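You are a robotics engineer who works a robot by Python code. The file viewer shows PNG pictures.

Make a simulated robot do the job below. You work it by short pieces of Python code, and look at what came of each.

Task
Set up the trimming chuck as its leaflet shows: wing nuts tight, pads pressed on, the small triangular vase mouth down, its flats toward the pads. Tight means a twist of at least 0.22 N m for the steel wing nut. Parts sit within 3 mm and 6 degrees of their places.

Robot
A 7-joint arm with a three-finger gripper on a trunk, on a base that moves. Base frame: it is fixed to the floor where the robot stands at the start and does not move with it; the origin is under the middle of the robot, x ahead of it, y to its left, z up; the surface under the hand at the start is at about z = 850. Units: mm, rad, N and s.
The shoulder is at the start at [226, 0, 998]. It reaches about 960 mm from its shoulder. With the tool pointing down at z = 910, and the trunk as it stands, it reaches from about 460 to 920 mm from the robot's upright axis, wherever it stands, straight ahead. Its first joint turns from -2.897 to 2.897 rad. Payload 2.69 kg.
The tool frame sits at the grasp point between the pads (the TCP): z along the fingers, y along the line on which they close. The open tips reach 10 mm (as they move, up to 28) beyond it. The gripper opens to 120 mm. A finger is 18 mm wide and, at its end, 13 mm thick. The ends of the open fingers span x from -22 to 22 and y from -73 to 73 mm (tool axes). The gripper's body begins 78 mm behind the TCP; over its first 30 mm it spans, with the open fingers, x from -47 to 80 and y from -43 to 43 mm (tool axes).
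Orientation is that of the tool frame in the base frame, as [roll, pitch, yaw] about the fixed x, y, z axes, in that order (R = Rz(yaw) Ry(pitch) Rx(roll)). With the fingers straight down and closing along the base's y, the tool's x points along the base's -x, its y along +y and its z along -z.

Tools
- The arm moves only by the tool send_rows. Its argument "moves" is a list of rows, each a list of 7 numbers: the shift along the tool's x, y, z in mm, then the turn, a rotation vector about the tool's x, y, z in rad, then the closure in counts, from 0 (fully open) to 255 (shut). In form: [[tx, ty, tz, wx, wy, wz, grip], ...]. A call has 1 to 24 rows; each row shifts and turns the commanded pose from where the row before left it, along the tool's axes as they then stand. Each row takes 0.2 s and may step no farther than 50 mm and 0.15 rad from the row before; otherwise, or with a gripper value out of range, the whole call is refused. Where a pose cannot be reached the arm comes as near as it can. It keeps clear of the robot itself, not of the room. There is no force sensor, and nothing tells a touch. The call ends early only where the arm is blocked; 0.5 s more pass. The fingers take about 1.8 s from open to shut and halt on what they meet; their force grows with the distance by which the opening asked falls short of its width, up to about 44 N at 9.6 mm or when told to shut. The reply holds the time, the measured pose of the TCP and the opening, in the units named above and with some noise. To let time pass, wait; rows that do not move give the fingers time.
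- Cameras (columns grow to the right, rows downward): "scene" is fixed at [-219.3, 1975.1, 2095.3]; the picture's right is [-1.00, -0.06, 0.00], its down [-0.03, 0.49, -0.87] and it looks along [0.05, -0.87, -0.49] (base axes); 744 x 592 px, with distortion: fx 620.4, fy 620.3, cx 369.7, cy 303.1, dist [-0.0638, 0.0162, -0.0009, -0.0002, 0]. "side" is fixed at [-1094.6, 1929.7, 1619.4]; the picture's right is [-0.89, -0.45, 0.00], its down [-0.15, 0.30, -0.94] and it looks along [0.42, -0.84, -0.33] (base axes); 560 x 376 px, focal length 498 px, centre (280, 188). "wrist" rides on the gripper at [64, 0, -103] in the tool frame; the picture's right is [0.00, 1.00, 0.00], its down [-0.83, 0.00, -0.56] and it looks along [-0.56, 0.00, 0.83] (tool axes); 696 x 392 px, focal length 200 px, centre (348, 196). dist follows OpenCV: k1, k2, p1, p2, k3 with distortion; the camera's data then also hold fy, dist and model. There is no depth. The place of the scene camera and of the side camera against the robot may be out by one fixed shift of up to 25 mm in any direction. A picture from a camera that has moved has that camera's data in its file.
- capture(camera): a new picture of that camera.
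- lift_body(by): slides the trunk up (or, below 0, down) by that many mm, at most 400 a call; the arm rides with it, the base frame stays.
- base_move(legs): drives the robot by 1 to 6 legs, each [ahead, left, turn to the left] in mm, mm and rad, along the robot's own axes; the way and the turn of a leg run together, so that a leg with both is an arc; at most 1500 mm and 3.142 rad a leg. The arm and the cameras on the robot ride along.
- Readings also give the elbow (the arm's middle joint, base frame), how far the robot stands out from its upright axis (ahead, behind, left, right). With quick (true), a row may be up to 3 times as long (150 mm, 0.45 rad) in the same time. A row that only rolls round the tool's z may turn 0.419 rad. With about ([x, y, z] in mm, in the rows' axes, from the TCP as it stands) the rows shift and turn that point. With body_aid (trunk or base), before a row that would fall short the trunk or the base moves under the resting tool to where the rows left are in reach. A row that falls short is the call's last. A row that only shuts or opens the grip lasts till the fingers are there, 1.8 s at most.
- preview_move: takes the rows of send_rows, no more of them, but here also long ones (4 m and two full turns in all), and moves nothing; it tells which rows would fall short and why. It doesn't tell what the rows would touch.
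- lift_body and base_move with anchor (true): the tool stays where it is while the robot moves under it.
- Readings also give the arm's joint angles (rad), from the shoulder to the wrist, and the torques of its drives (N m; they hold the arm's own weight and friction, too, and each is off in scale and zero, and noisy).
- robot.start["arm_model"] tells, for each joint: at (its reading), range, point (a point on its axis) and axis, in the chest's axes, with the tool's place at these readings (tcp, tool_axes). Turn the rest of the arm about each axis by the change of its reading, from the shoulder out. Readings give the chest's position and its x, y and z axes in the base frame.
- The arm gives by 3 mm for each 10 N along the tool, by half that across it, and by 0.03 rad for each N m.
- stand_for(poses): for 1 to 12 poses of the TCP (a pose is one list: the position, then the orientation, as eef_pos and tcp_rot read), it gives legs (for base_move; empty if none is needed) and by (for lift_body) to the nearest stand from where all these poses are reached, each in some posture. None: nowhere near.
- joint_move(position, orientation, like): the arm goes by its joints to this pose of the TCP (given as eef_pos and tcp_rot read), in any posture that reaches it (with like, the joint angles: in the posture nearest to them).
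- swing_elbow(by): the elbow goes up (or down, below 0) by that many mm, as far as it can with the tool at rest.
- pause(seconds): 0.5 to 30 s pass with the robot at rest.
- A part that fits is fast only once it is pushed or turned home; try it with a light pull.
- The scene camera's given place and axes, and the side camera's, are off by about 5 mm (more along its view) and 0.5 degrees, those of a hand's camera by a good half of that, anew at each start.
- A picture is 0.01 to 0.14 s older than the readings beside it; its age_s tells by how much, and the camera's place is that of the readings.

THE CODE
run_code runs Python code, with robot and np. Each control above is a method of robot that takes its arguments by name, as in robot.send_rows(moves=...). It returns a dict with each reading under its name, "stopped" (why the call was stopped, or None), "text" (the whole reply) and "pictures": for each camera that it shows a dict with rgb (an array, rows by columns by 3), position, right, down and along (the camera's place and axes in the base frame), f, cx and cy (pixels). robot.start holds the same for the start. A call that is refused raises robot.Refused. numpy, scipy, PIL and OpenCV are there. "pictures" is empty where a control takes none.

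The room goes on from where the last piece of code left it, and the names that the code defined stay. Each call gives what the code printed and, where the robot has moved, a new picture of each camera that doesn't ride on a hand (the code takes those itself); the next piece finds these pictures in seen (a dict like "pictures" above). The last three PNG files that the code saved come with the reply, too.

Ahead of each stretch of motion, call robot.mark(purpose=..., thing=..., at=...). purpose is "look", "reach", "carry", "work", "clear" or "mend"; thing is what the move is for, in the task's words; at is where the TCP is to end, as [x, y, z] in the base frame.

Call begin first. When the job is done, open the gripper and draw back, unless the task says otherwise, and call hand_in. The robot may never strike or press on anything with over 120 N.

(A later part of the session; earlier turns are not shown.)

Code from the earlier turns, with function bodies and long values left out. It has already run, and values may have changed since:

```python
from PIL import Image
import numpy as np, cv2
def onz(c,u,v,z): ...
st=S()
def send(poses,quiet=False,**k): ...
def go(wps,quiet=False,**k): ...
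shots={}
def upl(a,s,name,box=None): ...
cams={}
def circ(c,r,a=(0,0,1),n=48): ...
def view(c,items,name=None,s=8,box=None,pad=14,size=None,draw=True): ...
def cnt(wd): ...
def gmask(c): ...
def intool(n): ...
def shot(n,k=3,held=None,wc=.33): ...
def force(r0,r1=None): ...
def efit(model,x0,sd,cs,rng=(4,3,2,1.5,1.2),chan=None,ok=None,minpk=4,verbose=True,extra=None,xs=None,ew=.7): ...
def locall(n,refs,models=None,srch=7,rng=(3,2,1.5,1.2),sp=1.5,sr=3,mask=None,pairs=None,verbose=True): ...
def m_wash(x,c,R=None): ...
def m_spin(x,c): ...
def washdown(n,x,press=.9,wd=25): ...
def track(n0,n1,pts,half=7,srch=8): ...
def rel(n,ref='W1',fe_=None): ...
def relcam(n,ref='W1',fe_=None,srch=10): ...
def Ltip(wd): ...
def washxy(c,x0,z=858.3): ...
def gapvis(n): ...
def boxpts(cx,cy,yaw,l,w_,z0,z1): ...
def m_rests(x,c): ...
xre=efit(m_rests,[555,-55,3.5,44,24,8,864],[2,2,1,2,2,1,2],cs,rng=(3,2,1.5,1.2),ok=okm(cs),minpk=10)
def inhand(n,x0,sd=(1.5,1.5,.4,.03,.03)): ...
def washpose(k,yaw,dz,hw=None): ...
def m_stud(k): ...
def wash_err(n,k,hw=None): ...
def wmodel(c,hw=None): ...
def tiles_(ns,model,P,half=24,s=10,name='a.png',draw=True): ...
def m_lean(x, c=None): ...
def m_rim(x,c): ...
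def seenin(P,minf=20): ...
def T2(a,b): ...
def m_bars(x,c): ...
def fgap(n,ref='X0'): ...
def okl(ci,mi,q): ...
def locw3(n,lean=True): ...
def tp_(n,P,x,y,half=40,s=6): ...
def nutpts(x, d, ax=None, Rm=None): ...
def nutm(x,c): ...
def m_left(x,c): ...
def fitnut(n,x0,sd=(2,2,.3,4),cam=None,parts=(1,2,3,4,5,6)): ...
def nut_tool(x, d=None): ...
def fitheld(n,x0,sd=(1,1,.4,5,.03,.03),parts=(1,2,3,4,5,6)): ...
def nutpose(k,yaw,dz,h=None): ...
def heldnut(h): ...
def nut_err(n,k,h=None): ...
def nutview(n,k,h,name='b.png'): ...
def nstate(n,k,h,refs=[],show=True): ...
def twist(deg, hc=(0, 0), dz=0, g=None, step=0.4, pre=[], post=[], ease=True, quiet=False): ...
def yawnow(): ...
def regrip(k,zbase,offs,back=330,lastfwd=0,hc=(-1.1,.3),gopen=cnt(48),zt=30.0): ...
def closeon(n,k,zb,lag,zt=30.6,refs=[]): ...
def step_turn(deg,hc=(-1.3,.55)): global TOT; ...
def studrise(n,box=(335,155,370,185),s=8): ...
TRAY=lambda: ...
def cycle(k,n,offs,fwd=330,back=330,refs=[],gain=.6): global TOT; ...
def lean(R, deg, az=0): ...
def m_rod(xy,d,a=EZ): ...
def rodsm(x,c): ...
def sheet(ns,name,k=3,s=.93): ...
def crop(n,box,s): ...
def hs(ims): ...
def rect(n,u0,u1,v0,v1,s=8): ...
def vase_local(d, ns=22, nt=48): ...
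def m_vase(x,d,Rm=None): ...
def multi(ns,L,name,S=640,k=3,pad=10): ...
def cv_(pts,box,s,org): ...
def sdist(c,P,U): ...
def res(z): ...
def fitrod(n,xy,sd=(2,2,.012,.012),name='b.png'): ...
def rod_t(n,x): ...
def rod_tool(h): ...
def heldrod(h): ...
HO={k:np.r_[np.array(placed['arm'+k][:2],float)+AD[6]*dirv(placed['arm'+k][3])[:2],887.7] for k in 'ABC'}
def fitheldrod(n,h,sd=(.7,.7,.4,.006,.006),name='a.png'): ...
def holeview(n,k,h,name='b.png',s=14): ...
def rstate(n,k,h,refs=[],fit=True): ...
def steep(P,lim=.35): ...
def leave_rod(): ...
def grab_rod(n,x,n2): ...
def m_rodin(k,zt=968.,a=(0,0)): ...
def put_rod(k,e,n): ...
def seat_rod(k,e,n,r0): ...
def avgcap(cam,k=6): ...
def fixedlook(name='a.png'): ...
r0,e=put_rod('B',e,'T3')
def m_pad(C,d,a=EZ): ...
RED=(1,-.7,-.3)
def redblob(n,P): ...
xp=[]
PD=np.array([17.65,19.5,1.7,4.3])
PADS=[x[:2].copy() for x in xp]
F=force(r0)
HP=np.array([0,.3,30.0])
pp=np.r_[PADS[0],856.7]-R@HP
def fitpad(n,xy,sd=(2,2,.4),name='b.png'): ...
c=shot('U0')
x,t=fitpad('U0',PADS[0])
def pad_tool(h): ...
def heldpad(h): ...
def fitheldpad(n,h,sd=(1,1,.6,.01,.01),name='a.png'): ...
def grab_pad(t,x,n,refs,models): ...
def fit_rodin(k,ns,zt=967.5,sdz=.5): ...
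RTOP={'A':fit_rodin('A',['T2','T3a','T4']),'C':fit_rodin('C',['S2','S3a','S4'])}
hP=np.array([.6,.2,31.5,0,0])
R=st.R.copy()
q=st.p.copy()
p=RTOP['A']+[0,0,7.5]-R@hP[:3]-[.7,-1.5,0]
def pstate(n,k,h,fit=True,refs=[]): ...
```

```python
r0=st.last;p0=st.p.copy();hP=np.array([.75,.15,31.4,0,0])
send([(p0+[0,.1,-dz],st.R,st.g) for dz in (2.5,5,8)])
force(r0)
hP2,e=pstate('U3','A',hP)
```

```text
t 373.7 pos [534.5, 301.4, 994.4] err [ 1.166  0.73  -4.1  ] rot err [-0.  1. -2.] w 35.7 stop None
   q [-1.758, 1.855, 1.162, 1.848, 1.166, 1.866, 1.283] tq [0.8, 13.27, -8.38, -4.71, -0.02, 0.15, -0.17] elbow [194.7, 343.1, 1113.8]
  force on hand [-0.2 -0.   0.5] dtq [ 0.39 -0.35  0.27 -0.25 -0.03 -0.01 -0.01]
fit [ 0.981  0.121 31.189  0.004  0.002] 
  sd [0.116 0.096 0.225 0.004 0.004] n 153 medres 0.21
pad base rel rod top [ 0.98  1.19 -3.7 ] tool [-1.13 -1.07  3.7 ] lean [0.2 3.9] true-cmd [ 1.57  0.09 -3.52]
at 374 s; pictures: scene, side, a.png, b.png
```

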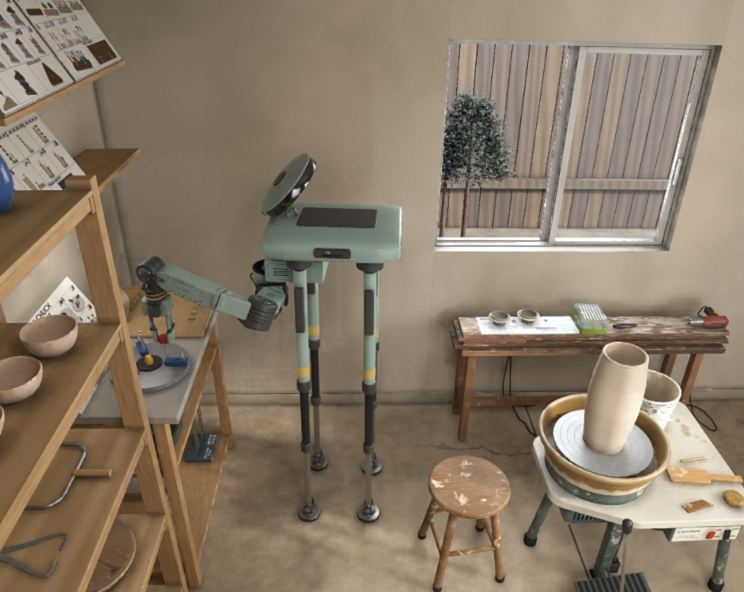

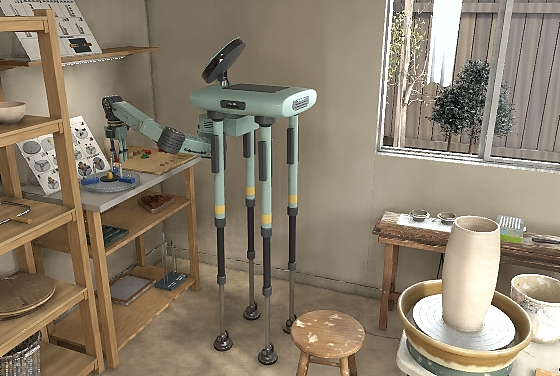

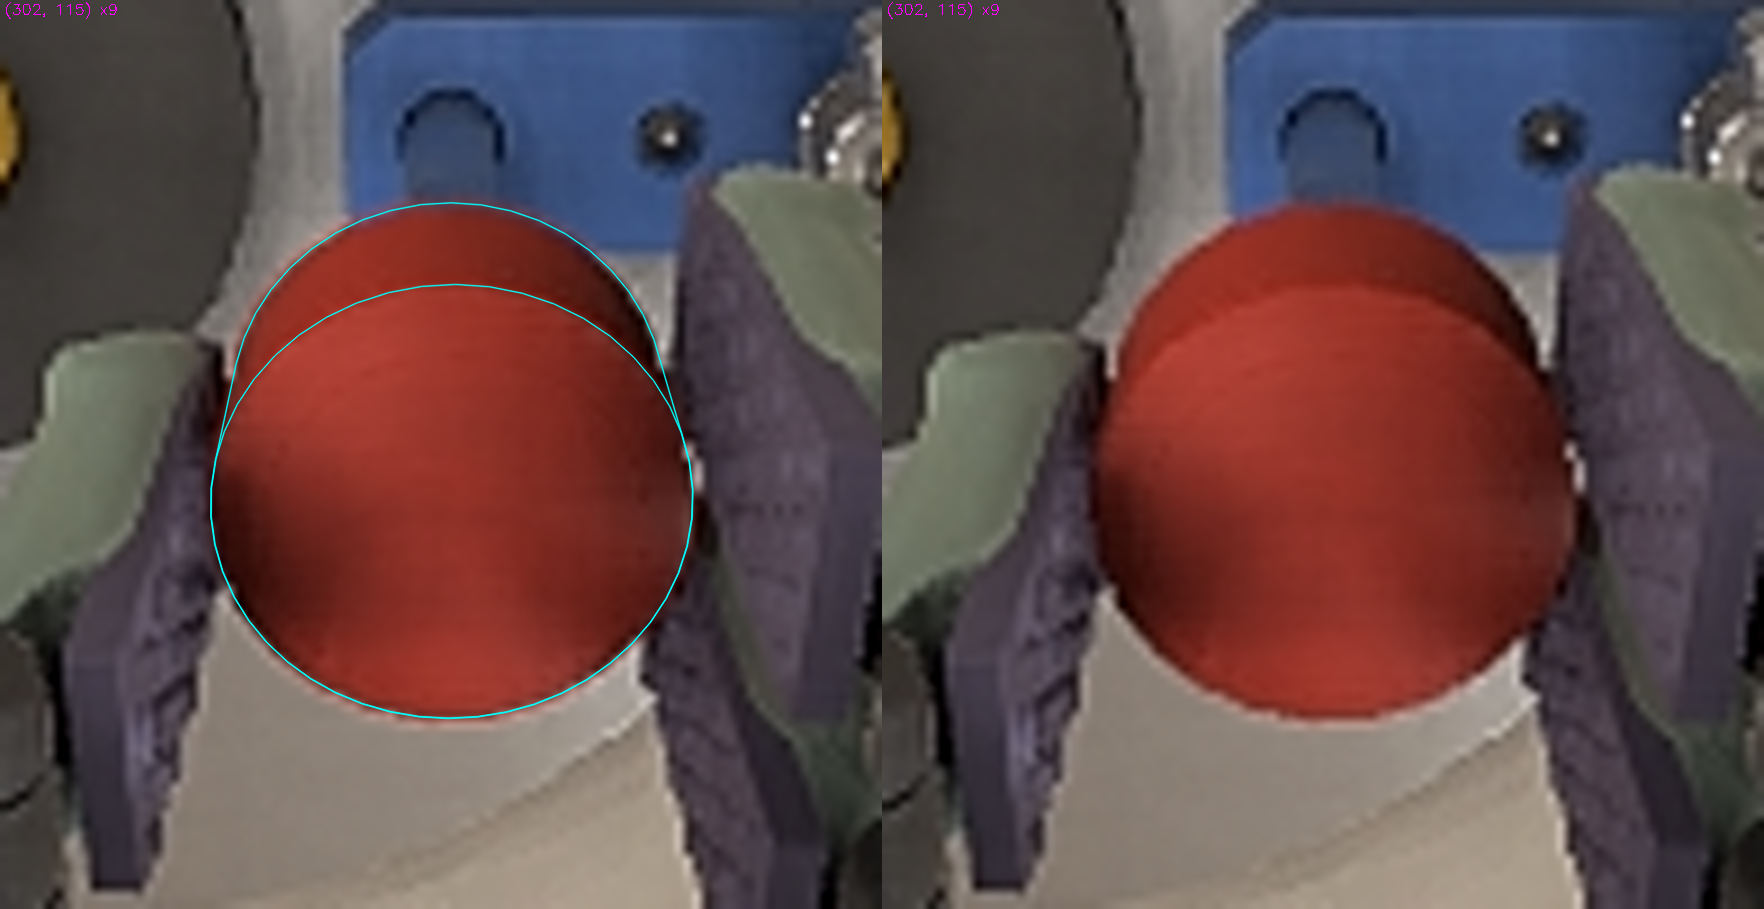

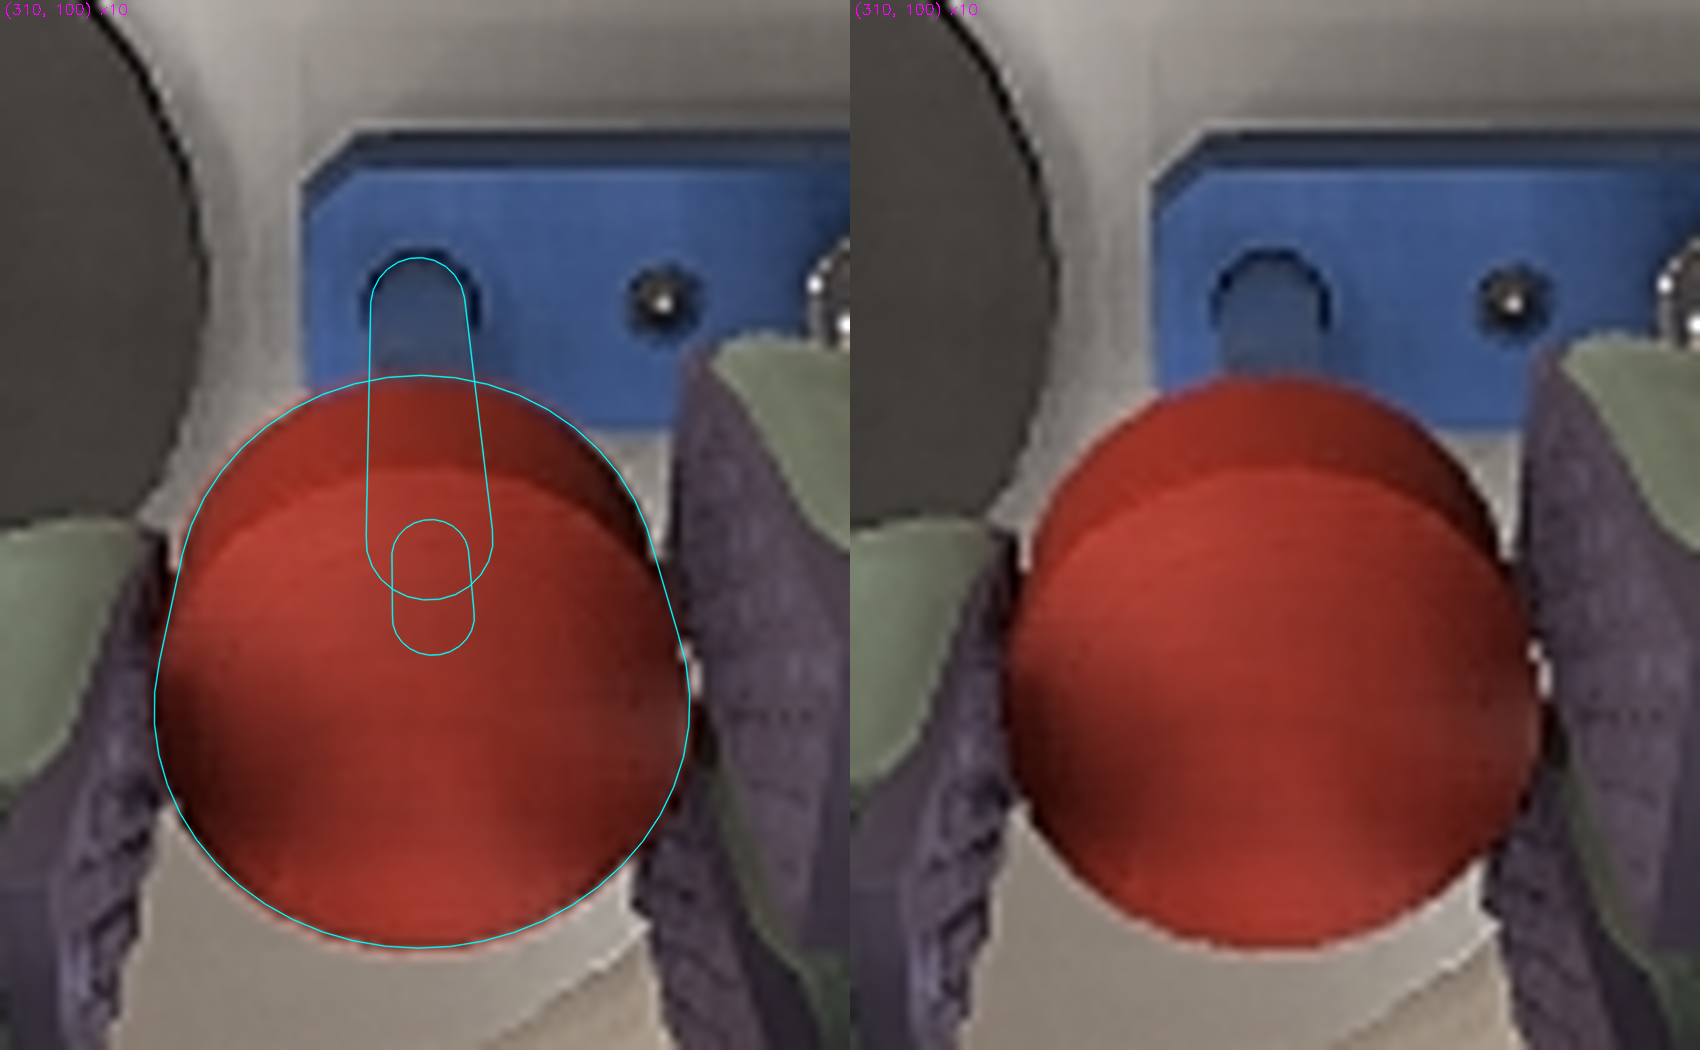

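```python
p0=st.p+[-.8,-.9,0]
robot.mark(purpose='work',thing='pad',at=[float(v) for v in p0-[0,0,10.5]])
send([(p0-[0,0,dz],st.R,st.g) for dz in (2,5.5,9)])
force(r0)
hP2,e=pstate('U4','A',hP)
```

```text
t 374.7 pos [533.4, 301.3, 988.3] err [ 0.866  1.53  -1.2  ] rot err [-0.  1. -2.] w 35.7 stop None
   q [-1.789, 1.913, 1.213, 1.864, 1.129, 1.791, 1.307] tq [0.16, 11.6, -8.17, -5.53, -0.17, 0.32, -0.07] elbow [185.9, 334.4, 1126.2]
  force on hand [ 0.6 -0.3  0.5] dtq [-0.25 -2.02  0.48 -1.07 -0.18  0.16  0.09]
fit [ 0.999  0.109 31.176  0.003  0.002] 
  sd [0.114 0.093 0.222 0.004 0.004] n 152 medres 0.17
pad base rel rod top [  0.44  -0.28 -12.24] tool [ 0.27 -0.43 12.24] lean [0.1 3.5] true-cmd [ 1.82 -0.48 -3.06]
at 375 s; pictures: scene, side, a.png, b.png
```

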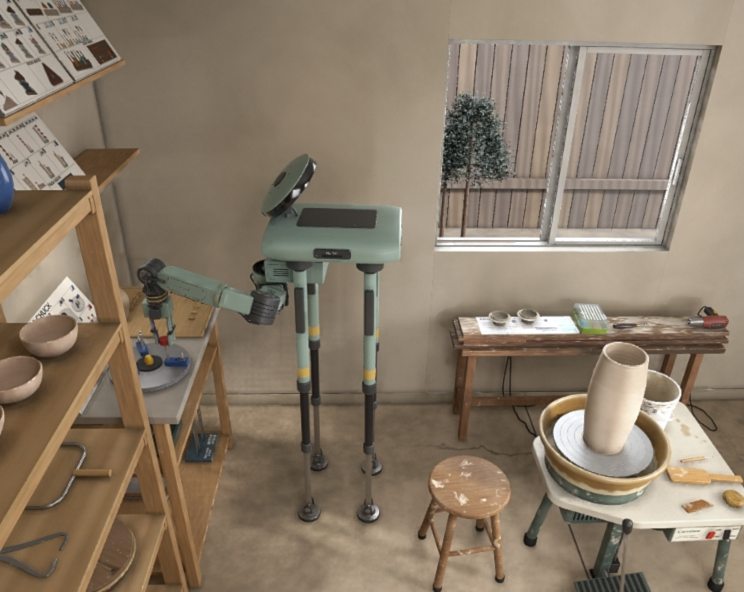

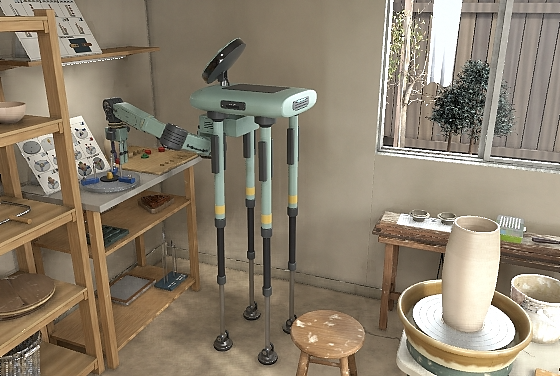

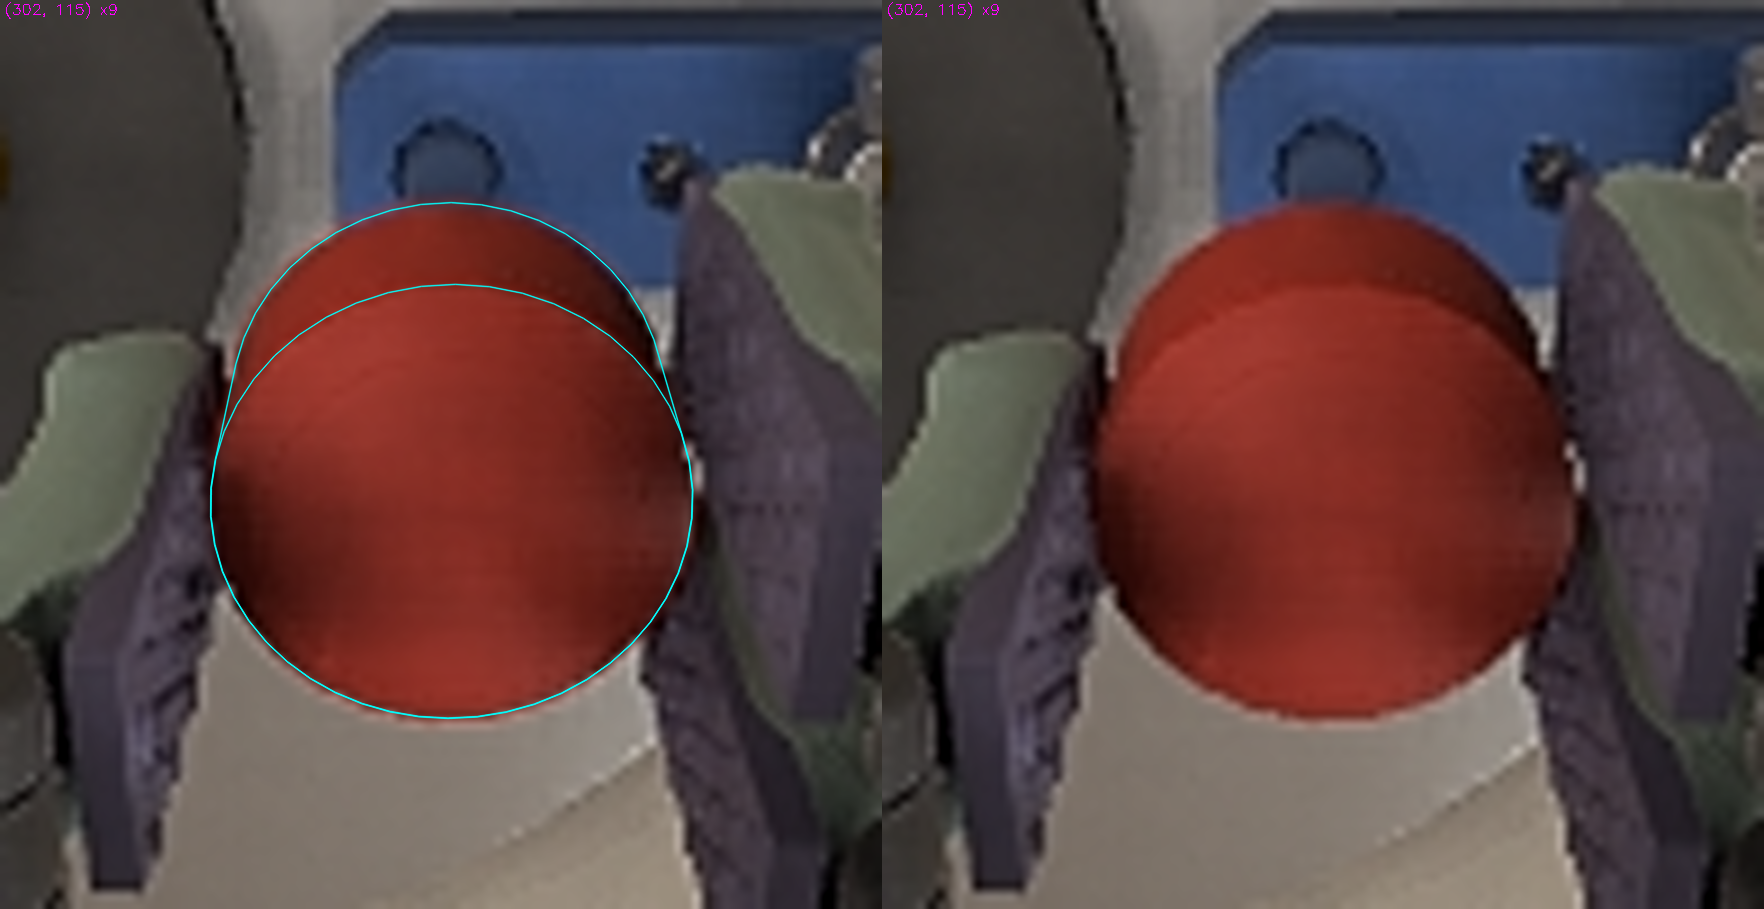

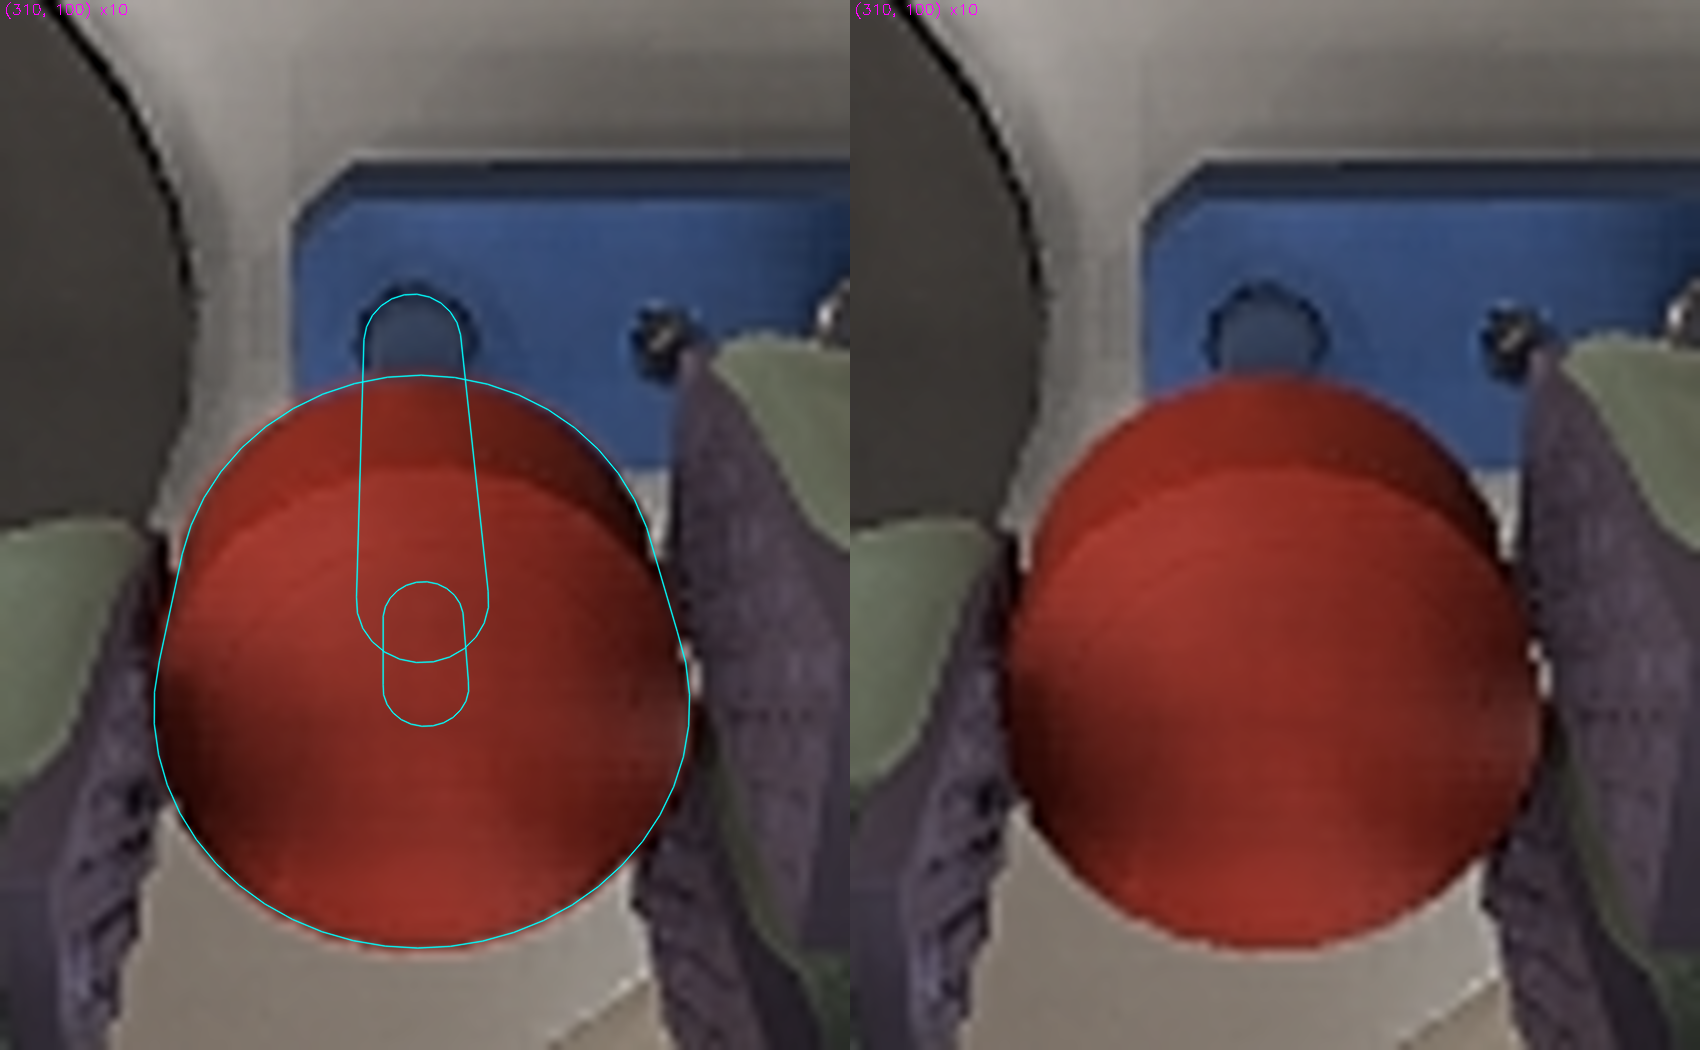

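```python
r1=st.last;p0=st.p.copy()
send([(p0-[0,0,dz],st.R,st.g) for dz in (3,6,9)])
force(r1)
hP2,e=pstate('U5','A',hP)
```

```text
t 375.5 pos [532.1, 299.6, 987.0] err [-0.434 -0.17   6.5  ] rot err [ 1. -5. -2.] w 35.7 stop None
   q [-1.792, 1.908, 1.213, 1.873, 1.134, 1.787, 1.304] tq [0.31, 7.53, -1.3, -1.58, -0.16, 0.05, -0.21] elbow [184.2, 332.7, 1130.3]
  force on hand [-0.9  0.8 21.3] dtq [ 0.15 -4.07  6.87  3.95  0.01 -0.27 -0.14]
fit [ 1.002  0.121 31.175  0.003  0.001] 
  sd [0.115 0.096 0.225 0.004 0.004] n 150 medres 0.19
pad base rel rod top [ -0.58  -0.45 -13.64] tool [ 0.37  0.66 13.64] lean [-3.8  1.8] true-cmd [ 0.69 -0.69  4.53]
at 376 s; pictures: scene, side, a.png, b.png
```

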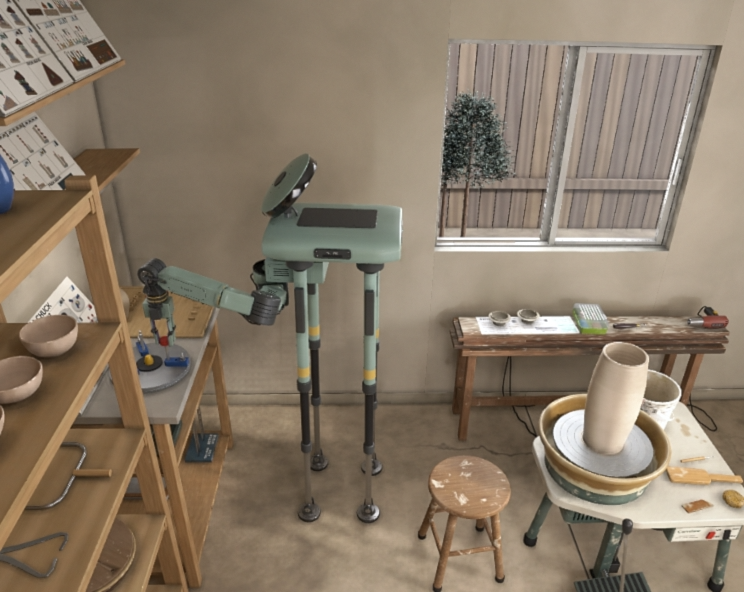

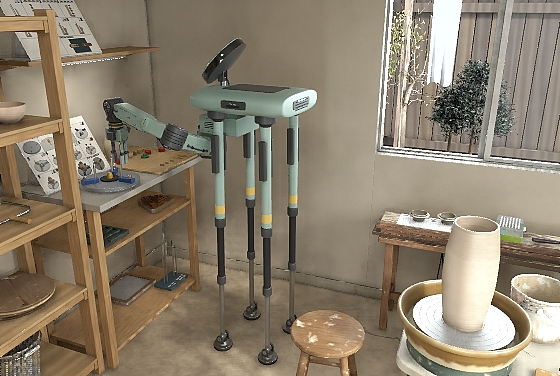

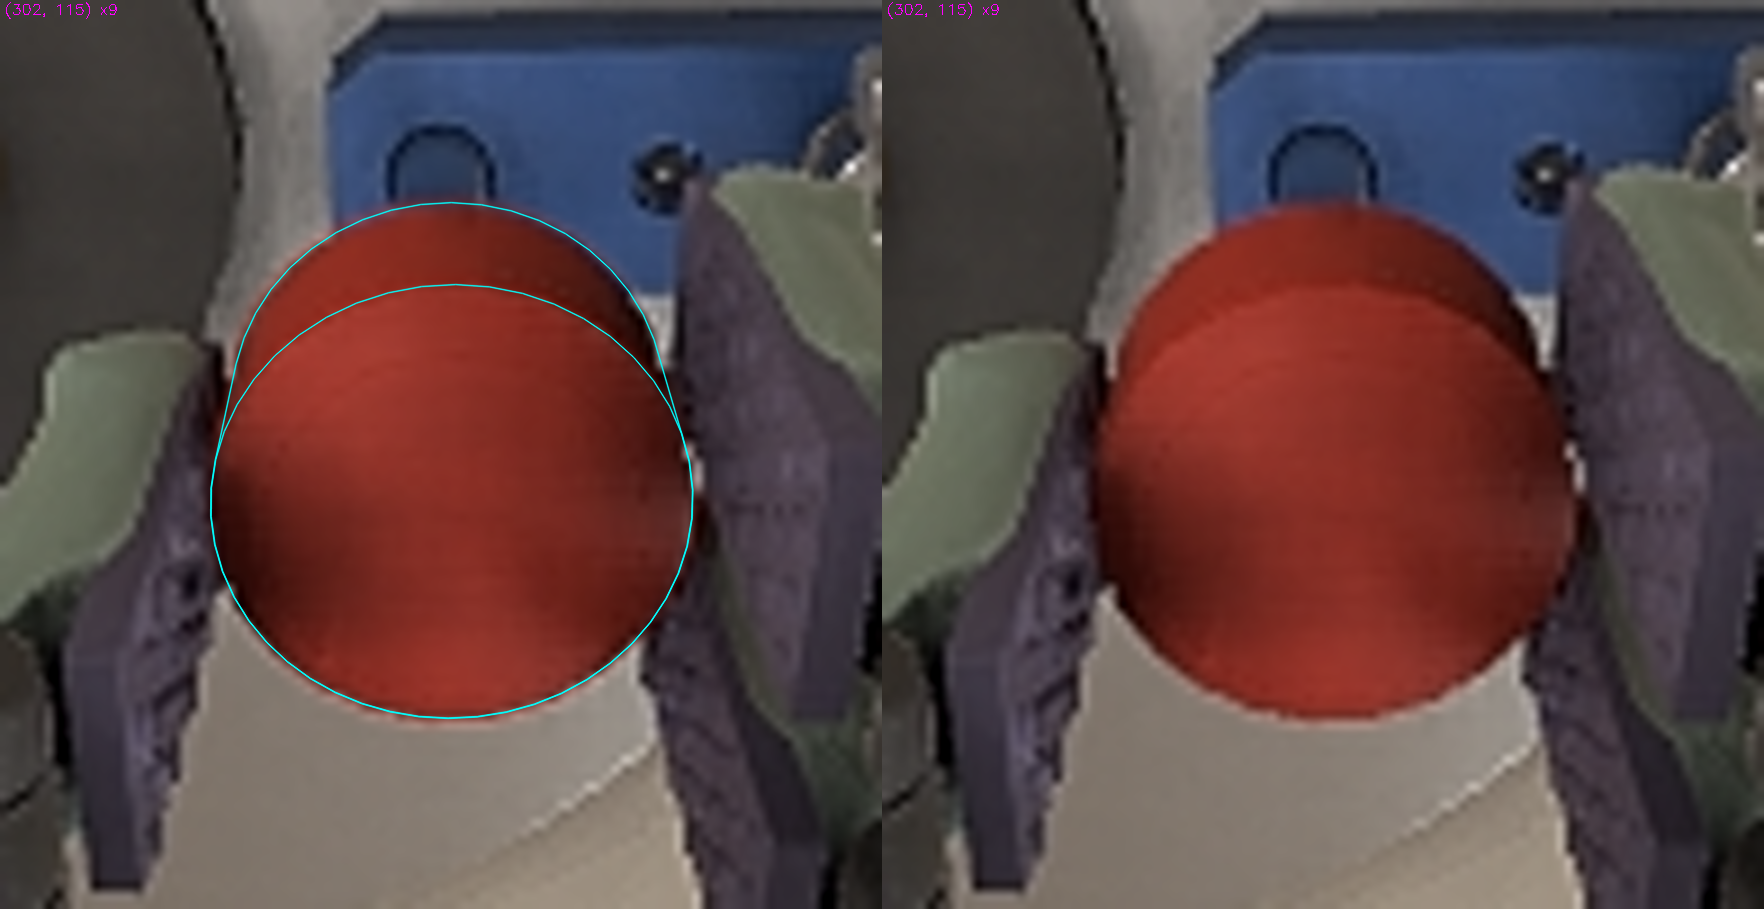

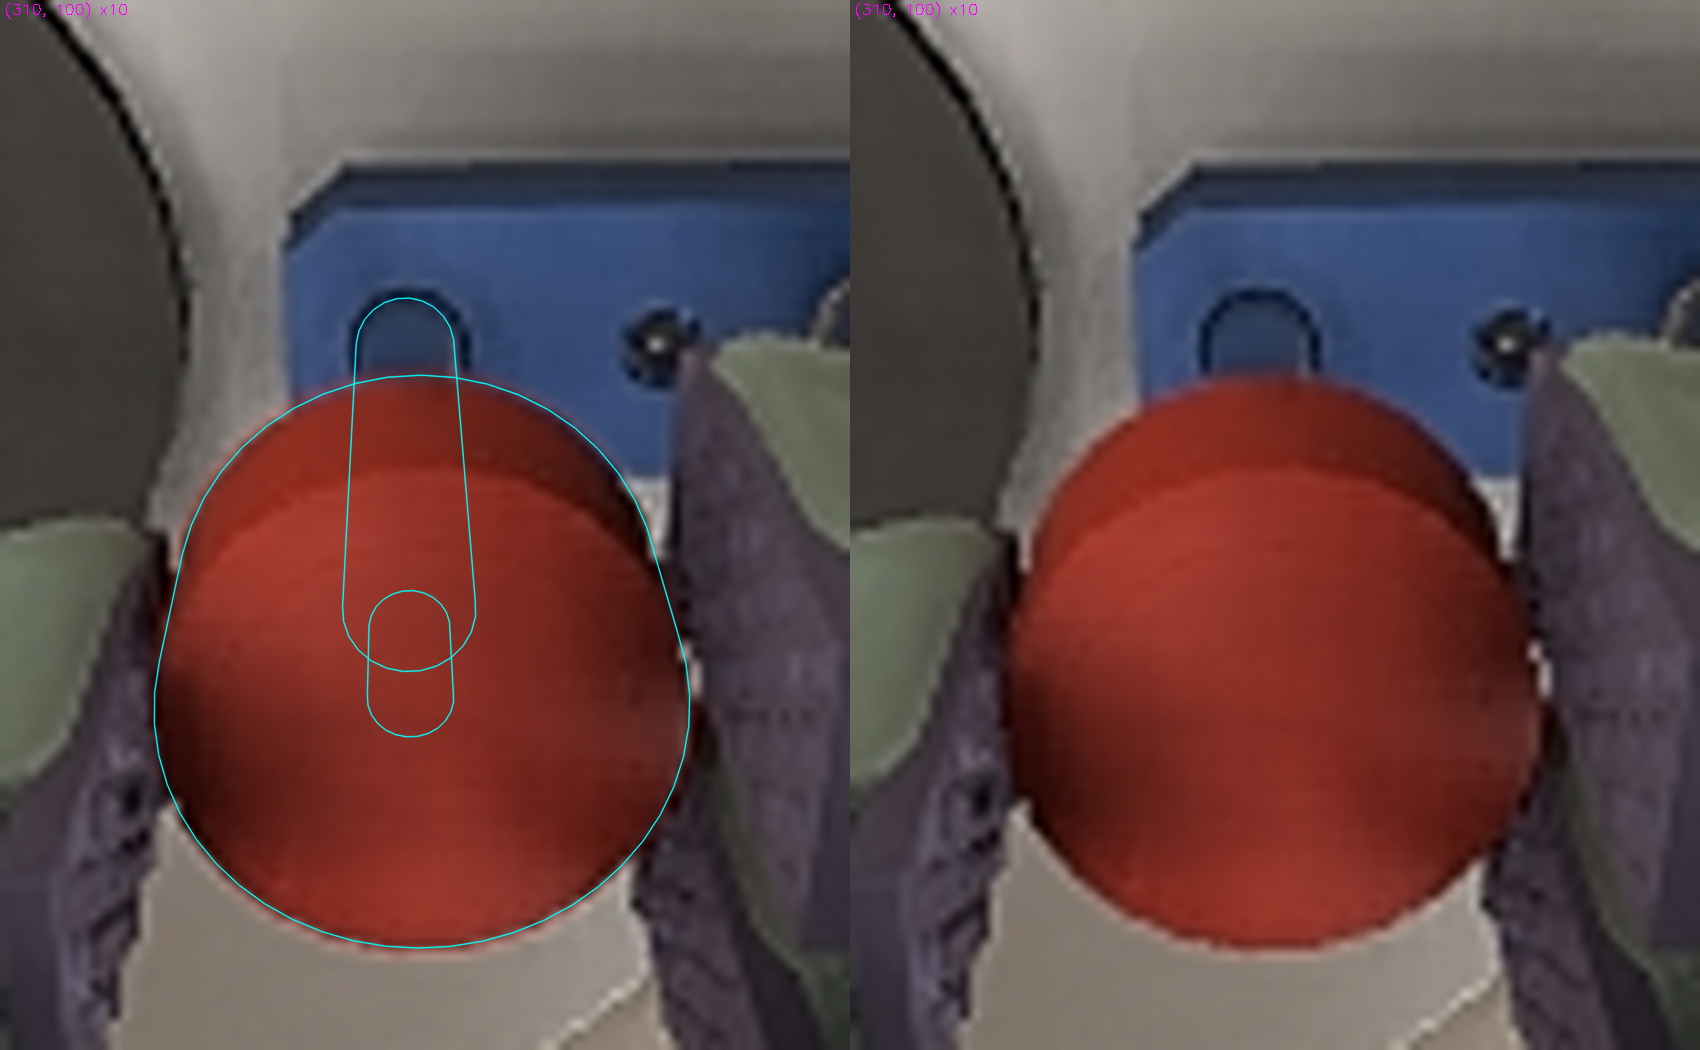

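```python
p0=st.p.copy()
send([(p0-[0,0,dz],st.R,st.g) for dz in (3,5.5)])
force(r1)
hP2,e=pstate('U6','A',hP)
print(track('U5','U6',[(376,134),(345,118)],half=6,srch=4).round(2))
```

```text
t 376.2 pos [531.8, 299.9, 986.8] err [-0.734  0.13  11.8  ] rot err [ 1. -8. -1.] w 35.7 stop None
   q [-1.794, 1.904, 1.213, 1.873, 1.136, 1.784, 1.306] tq [-0.22, 5.89, 2.59, -0.32, 0.03, 0.2, -0.15] elbow [182.2, 335.3, 1126.4]
  force on hand [-0.5 -0.2 31.6] dtq [-0.38 -5.71 10.76  5.21  0.2  -0.12 -0.08]
fit [ 0.995  0.132 31.162  0.003  0.002] 
  sd [0.116 0.096 0.226 0.004 0.004] n 151 medres 0.22
pad base rel rod top [ -0.7   -0.17 -13.76] tool [ 0.07  0.81 13.75] lean [-7.5  2.7] true-cmd [ 0.47 -0.4   9.9 ]
[[376.   134.   376.15 133.85   0.98]
 [345.   118.   345.45 117.75   1.01]]
at 376 s; pictures: scene, side, a.png, b.png
```

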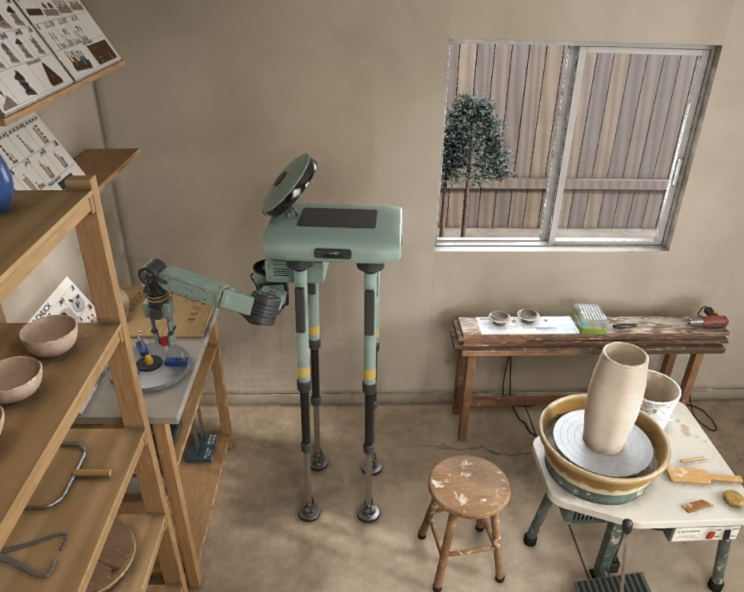

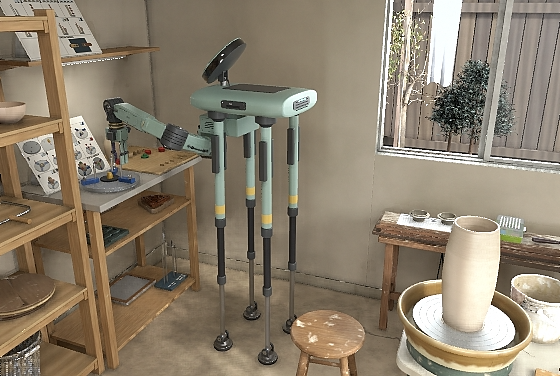

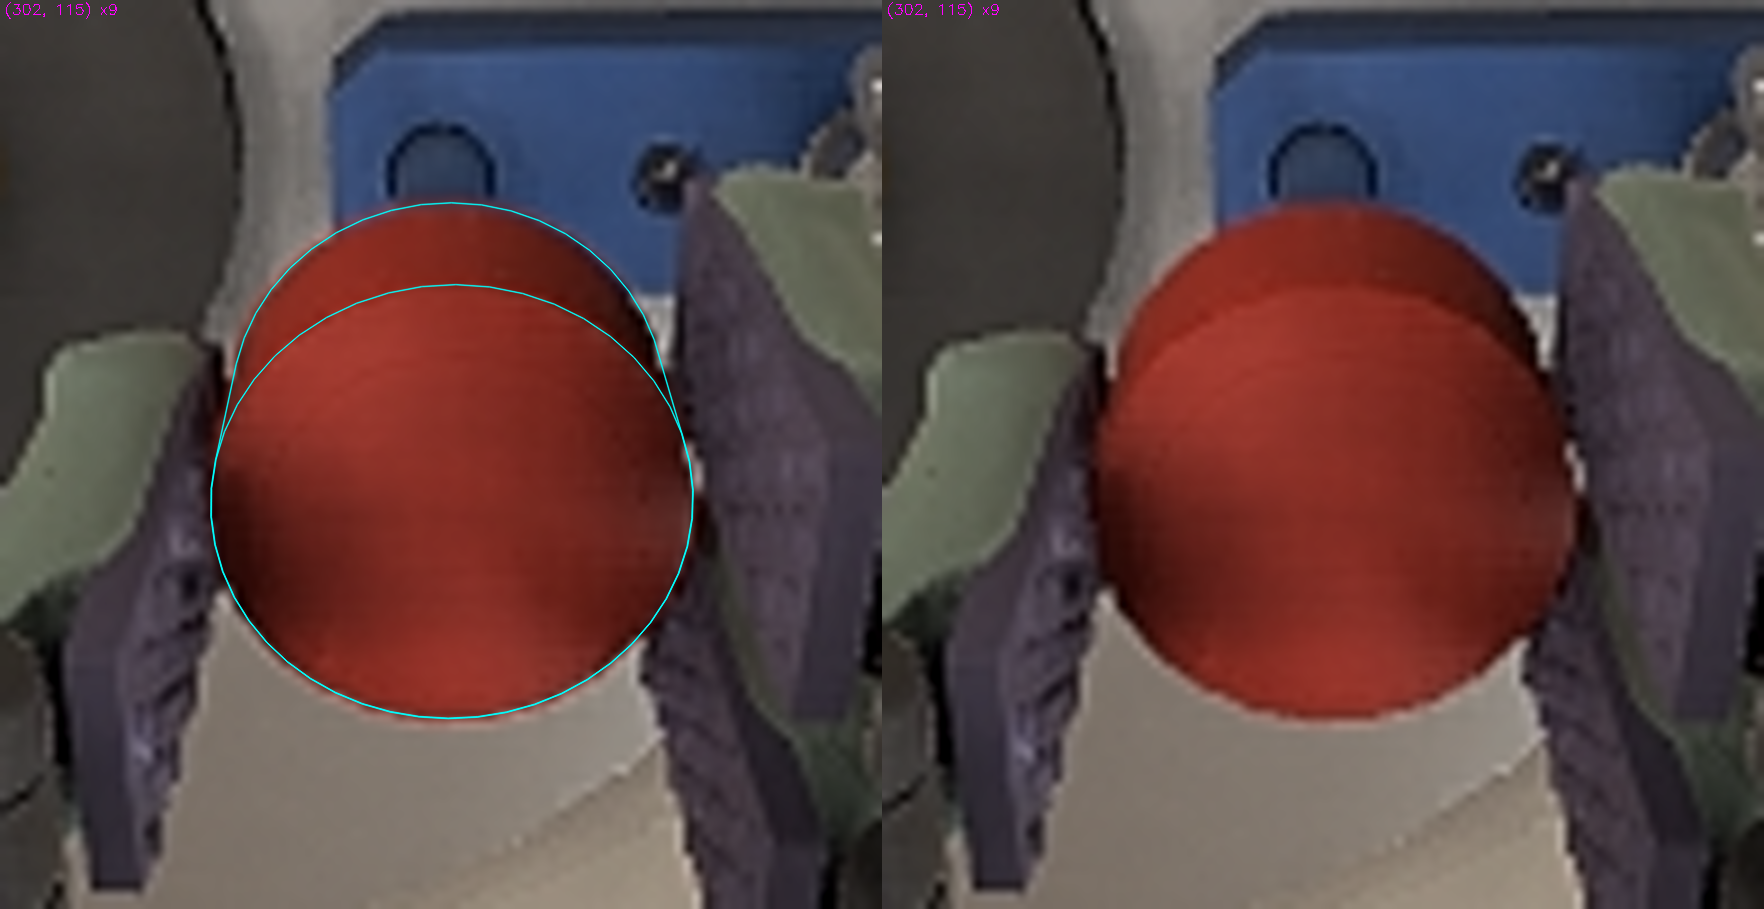

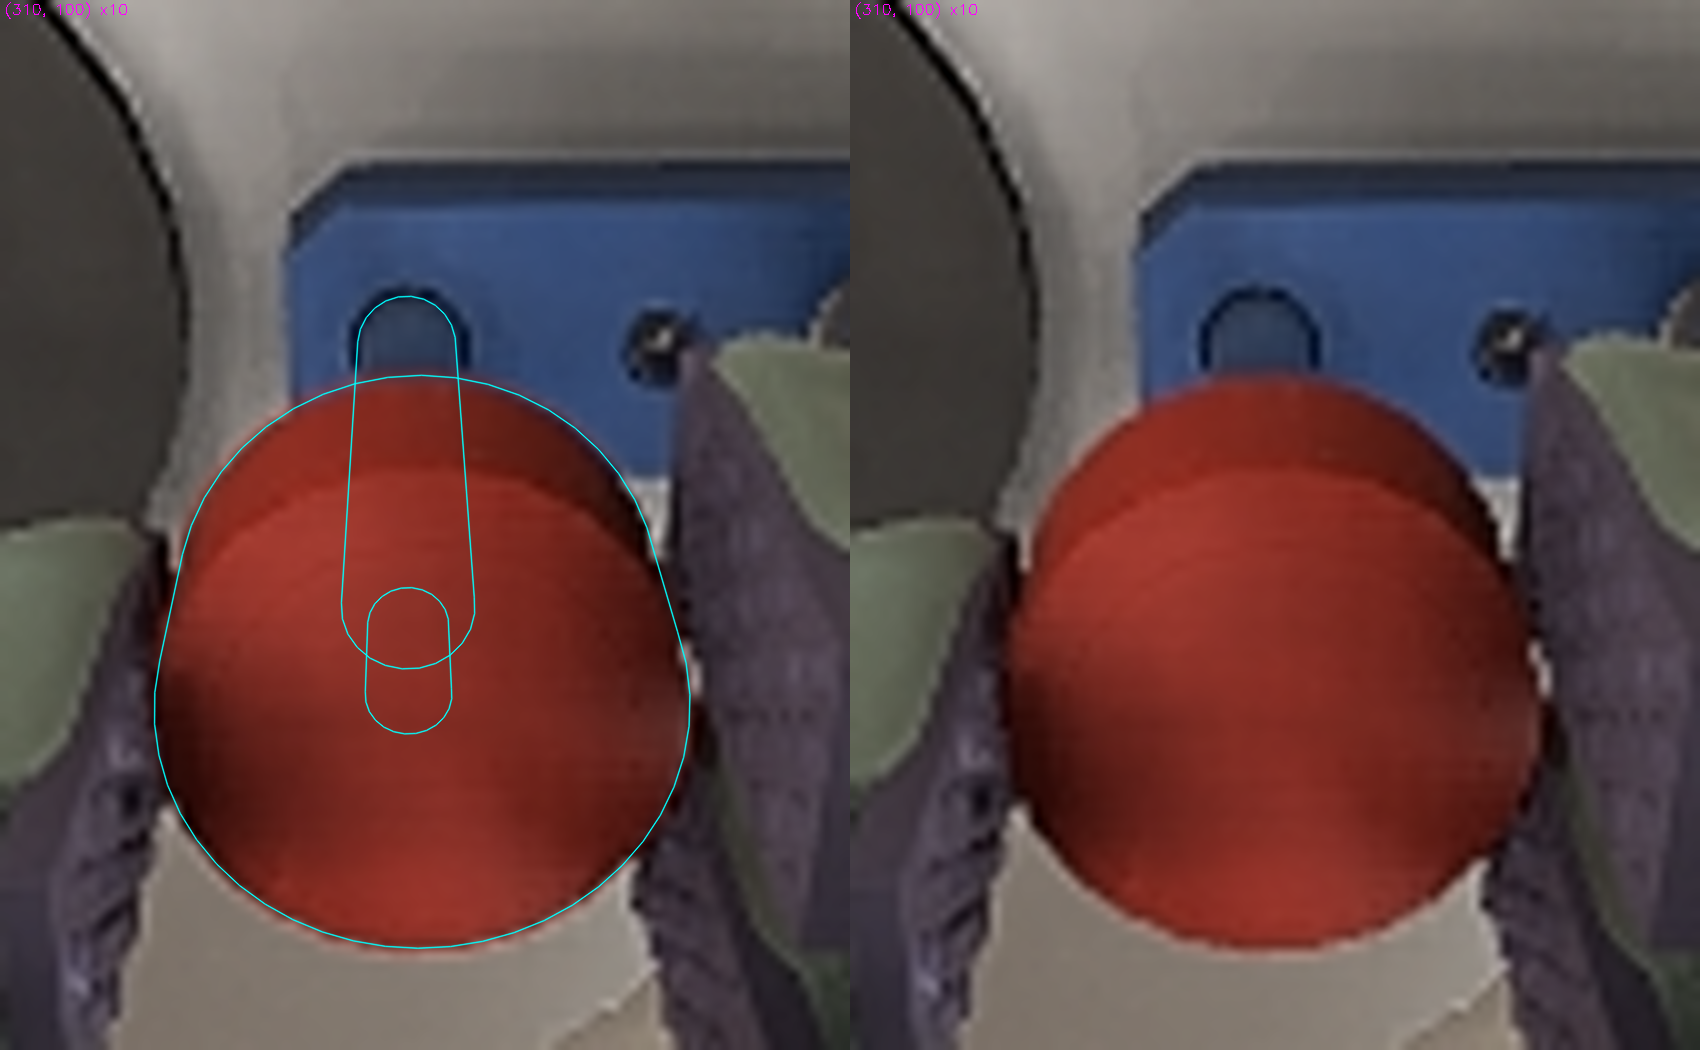

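```python
p0=st.p.copy()
send([(p0+[0,0,dz],st.R,st.g) for dz in (8,13,16)])
force(r1)
hP2,e=pstate('U7','A',hP)
```

```text
t 377.2 pos [532.8, 300.9, 989.3] err [ 0.266  1.13  -1.7  ] rot err [ 0. -1. -3.] w 35.7 stop None
   q [-1.792, 1.911, 1.208, 1.866, 1.127, 1.796, 1.307] tq [0.23, 12.49, -9.28, -5.2, -0.09, 0.24, -0.14] elbow [186.3, 333.4, 1131.6]
  force on hand [-0.3  0.2 -2.3] dtq [ 0.07  0.89 -1.11  0.33  0.08 -0.08 -0.07]
fit [ 0.993  0.103 31.146  0.003  0.001] 
  sd [0.116 0.097 0.225 0.004 0.004] n 152 medres 0.19
pad base rel rod top [ -0.5   -0.02 -12.02] tool [-0.07  0.51 12.02] lean [-1.   3.8] true-cmd [ 0.84 -0.21 -4.38]
at 377 s; pictures: scene, side, a.png, b.png
```

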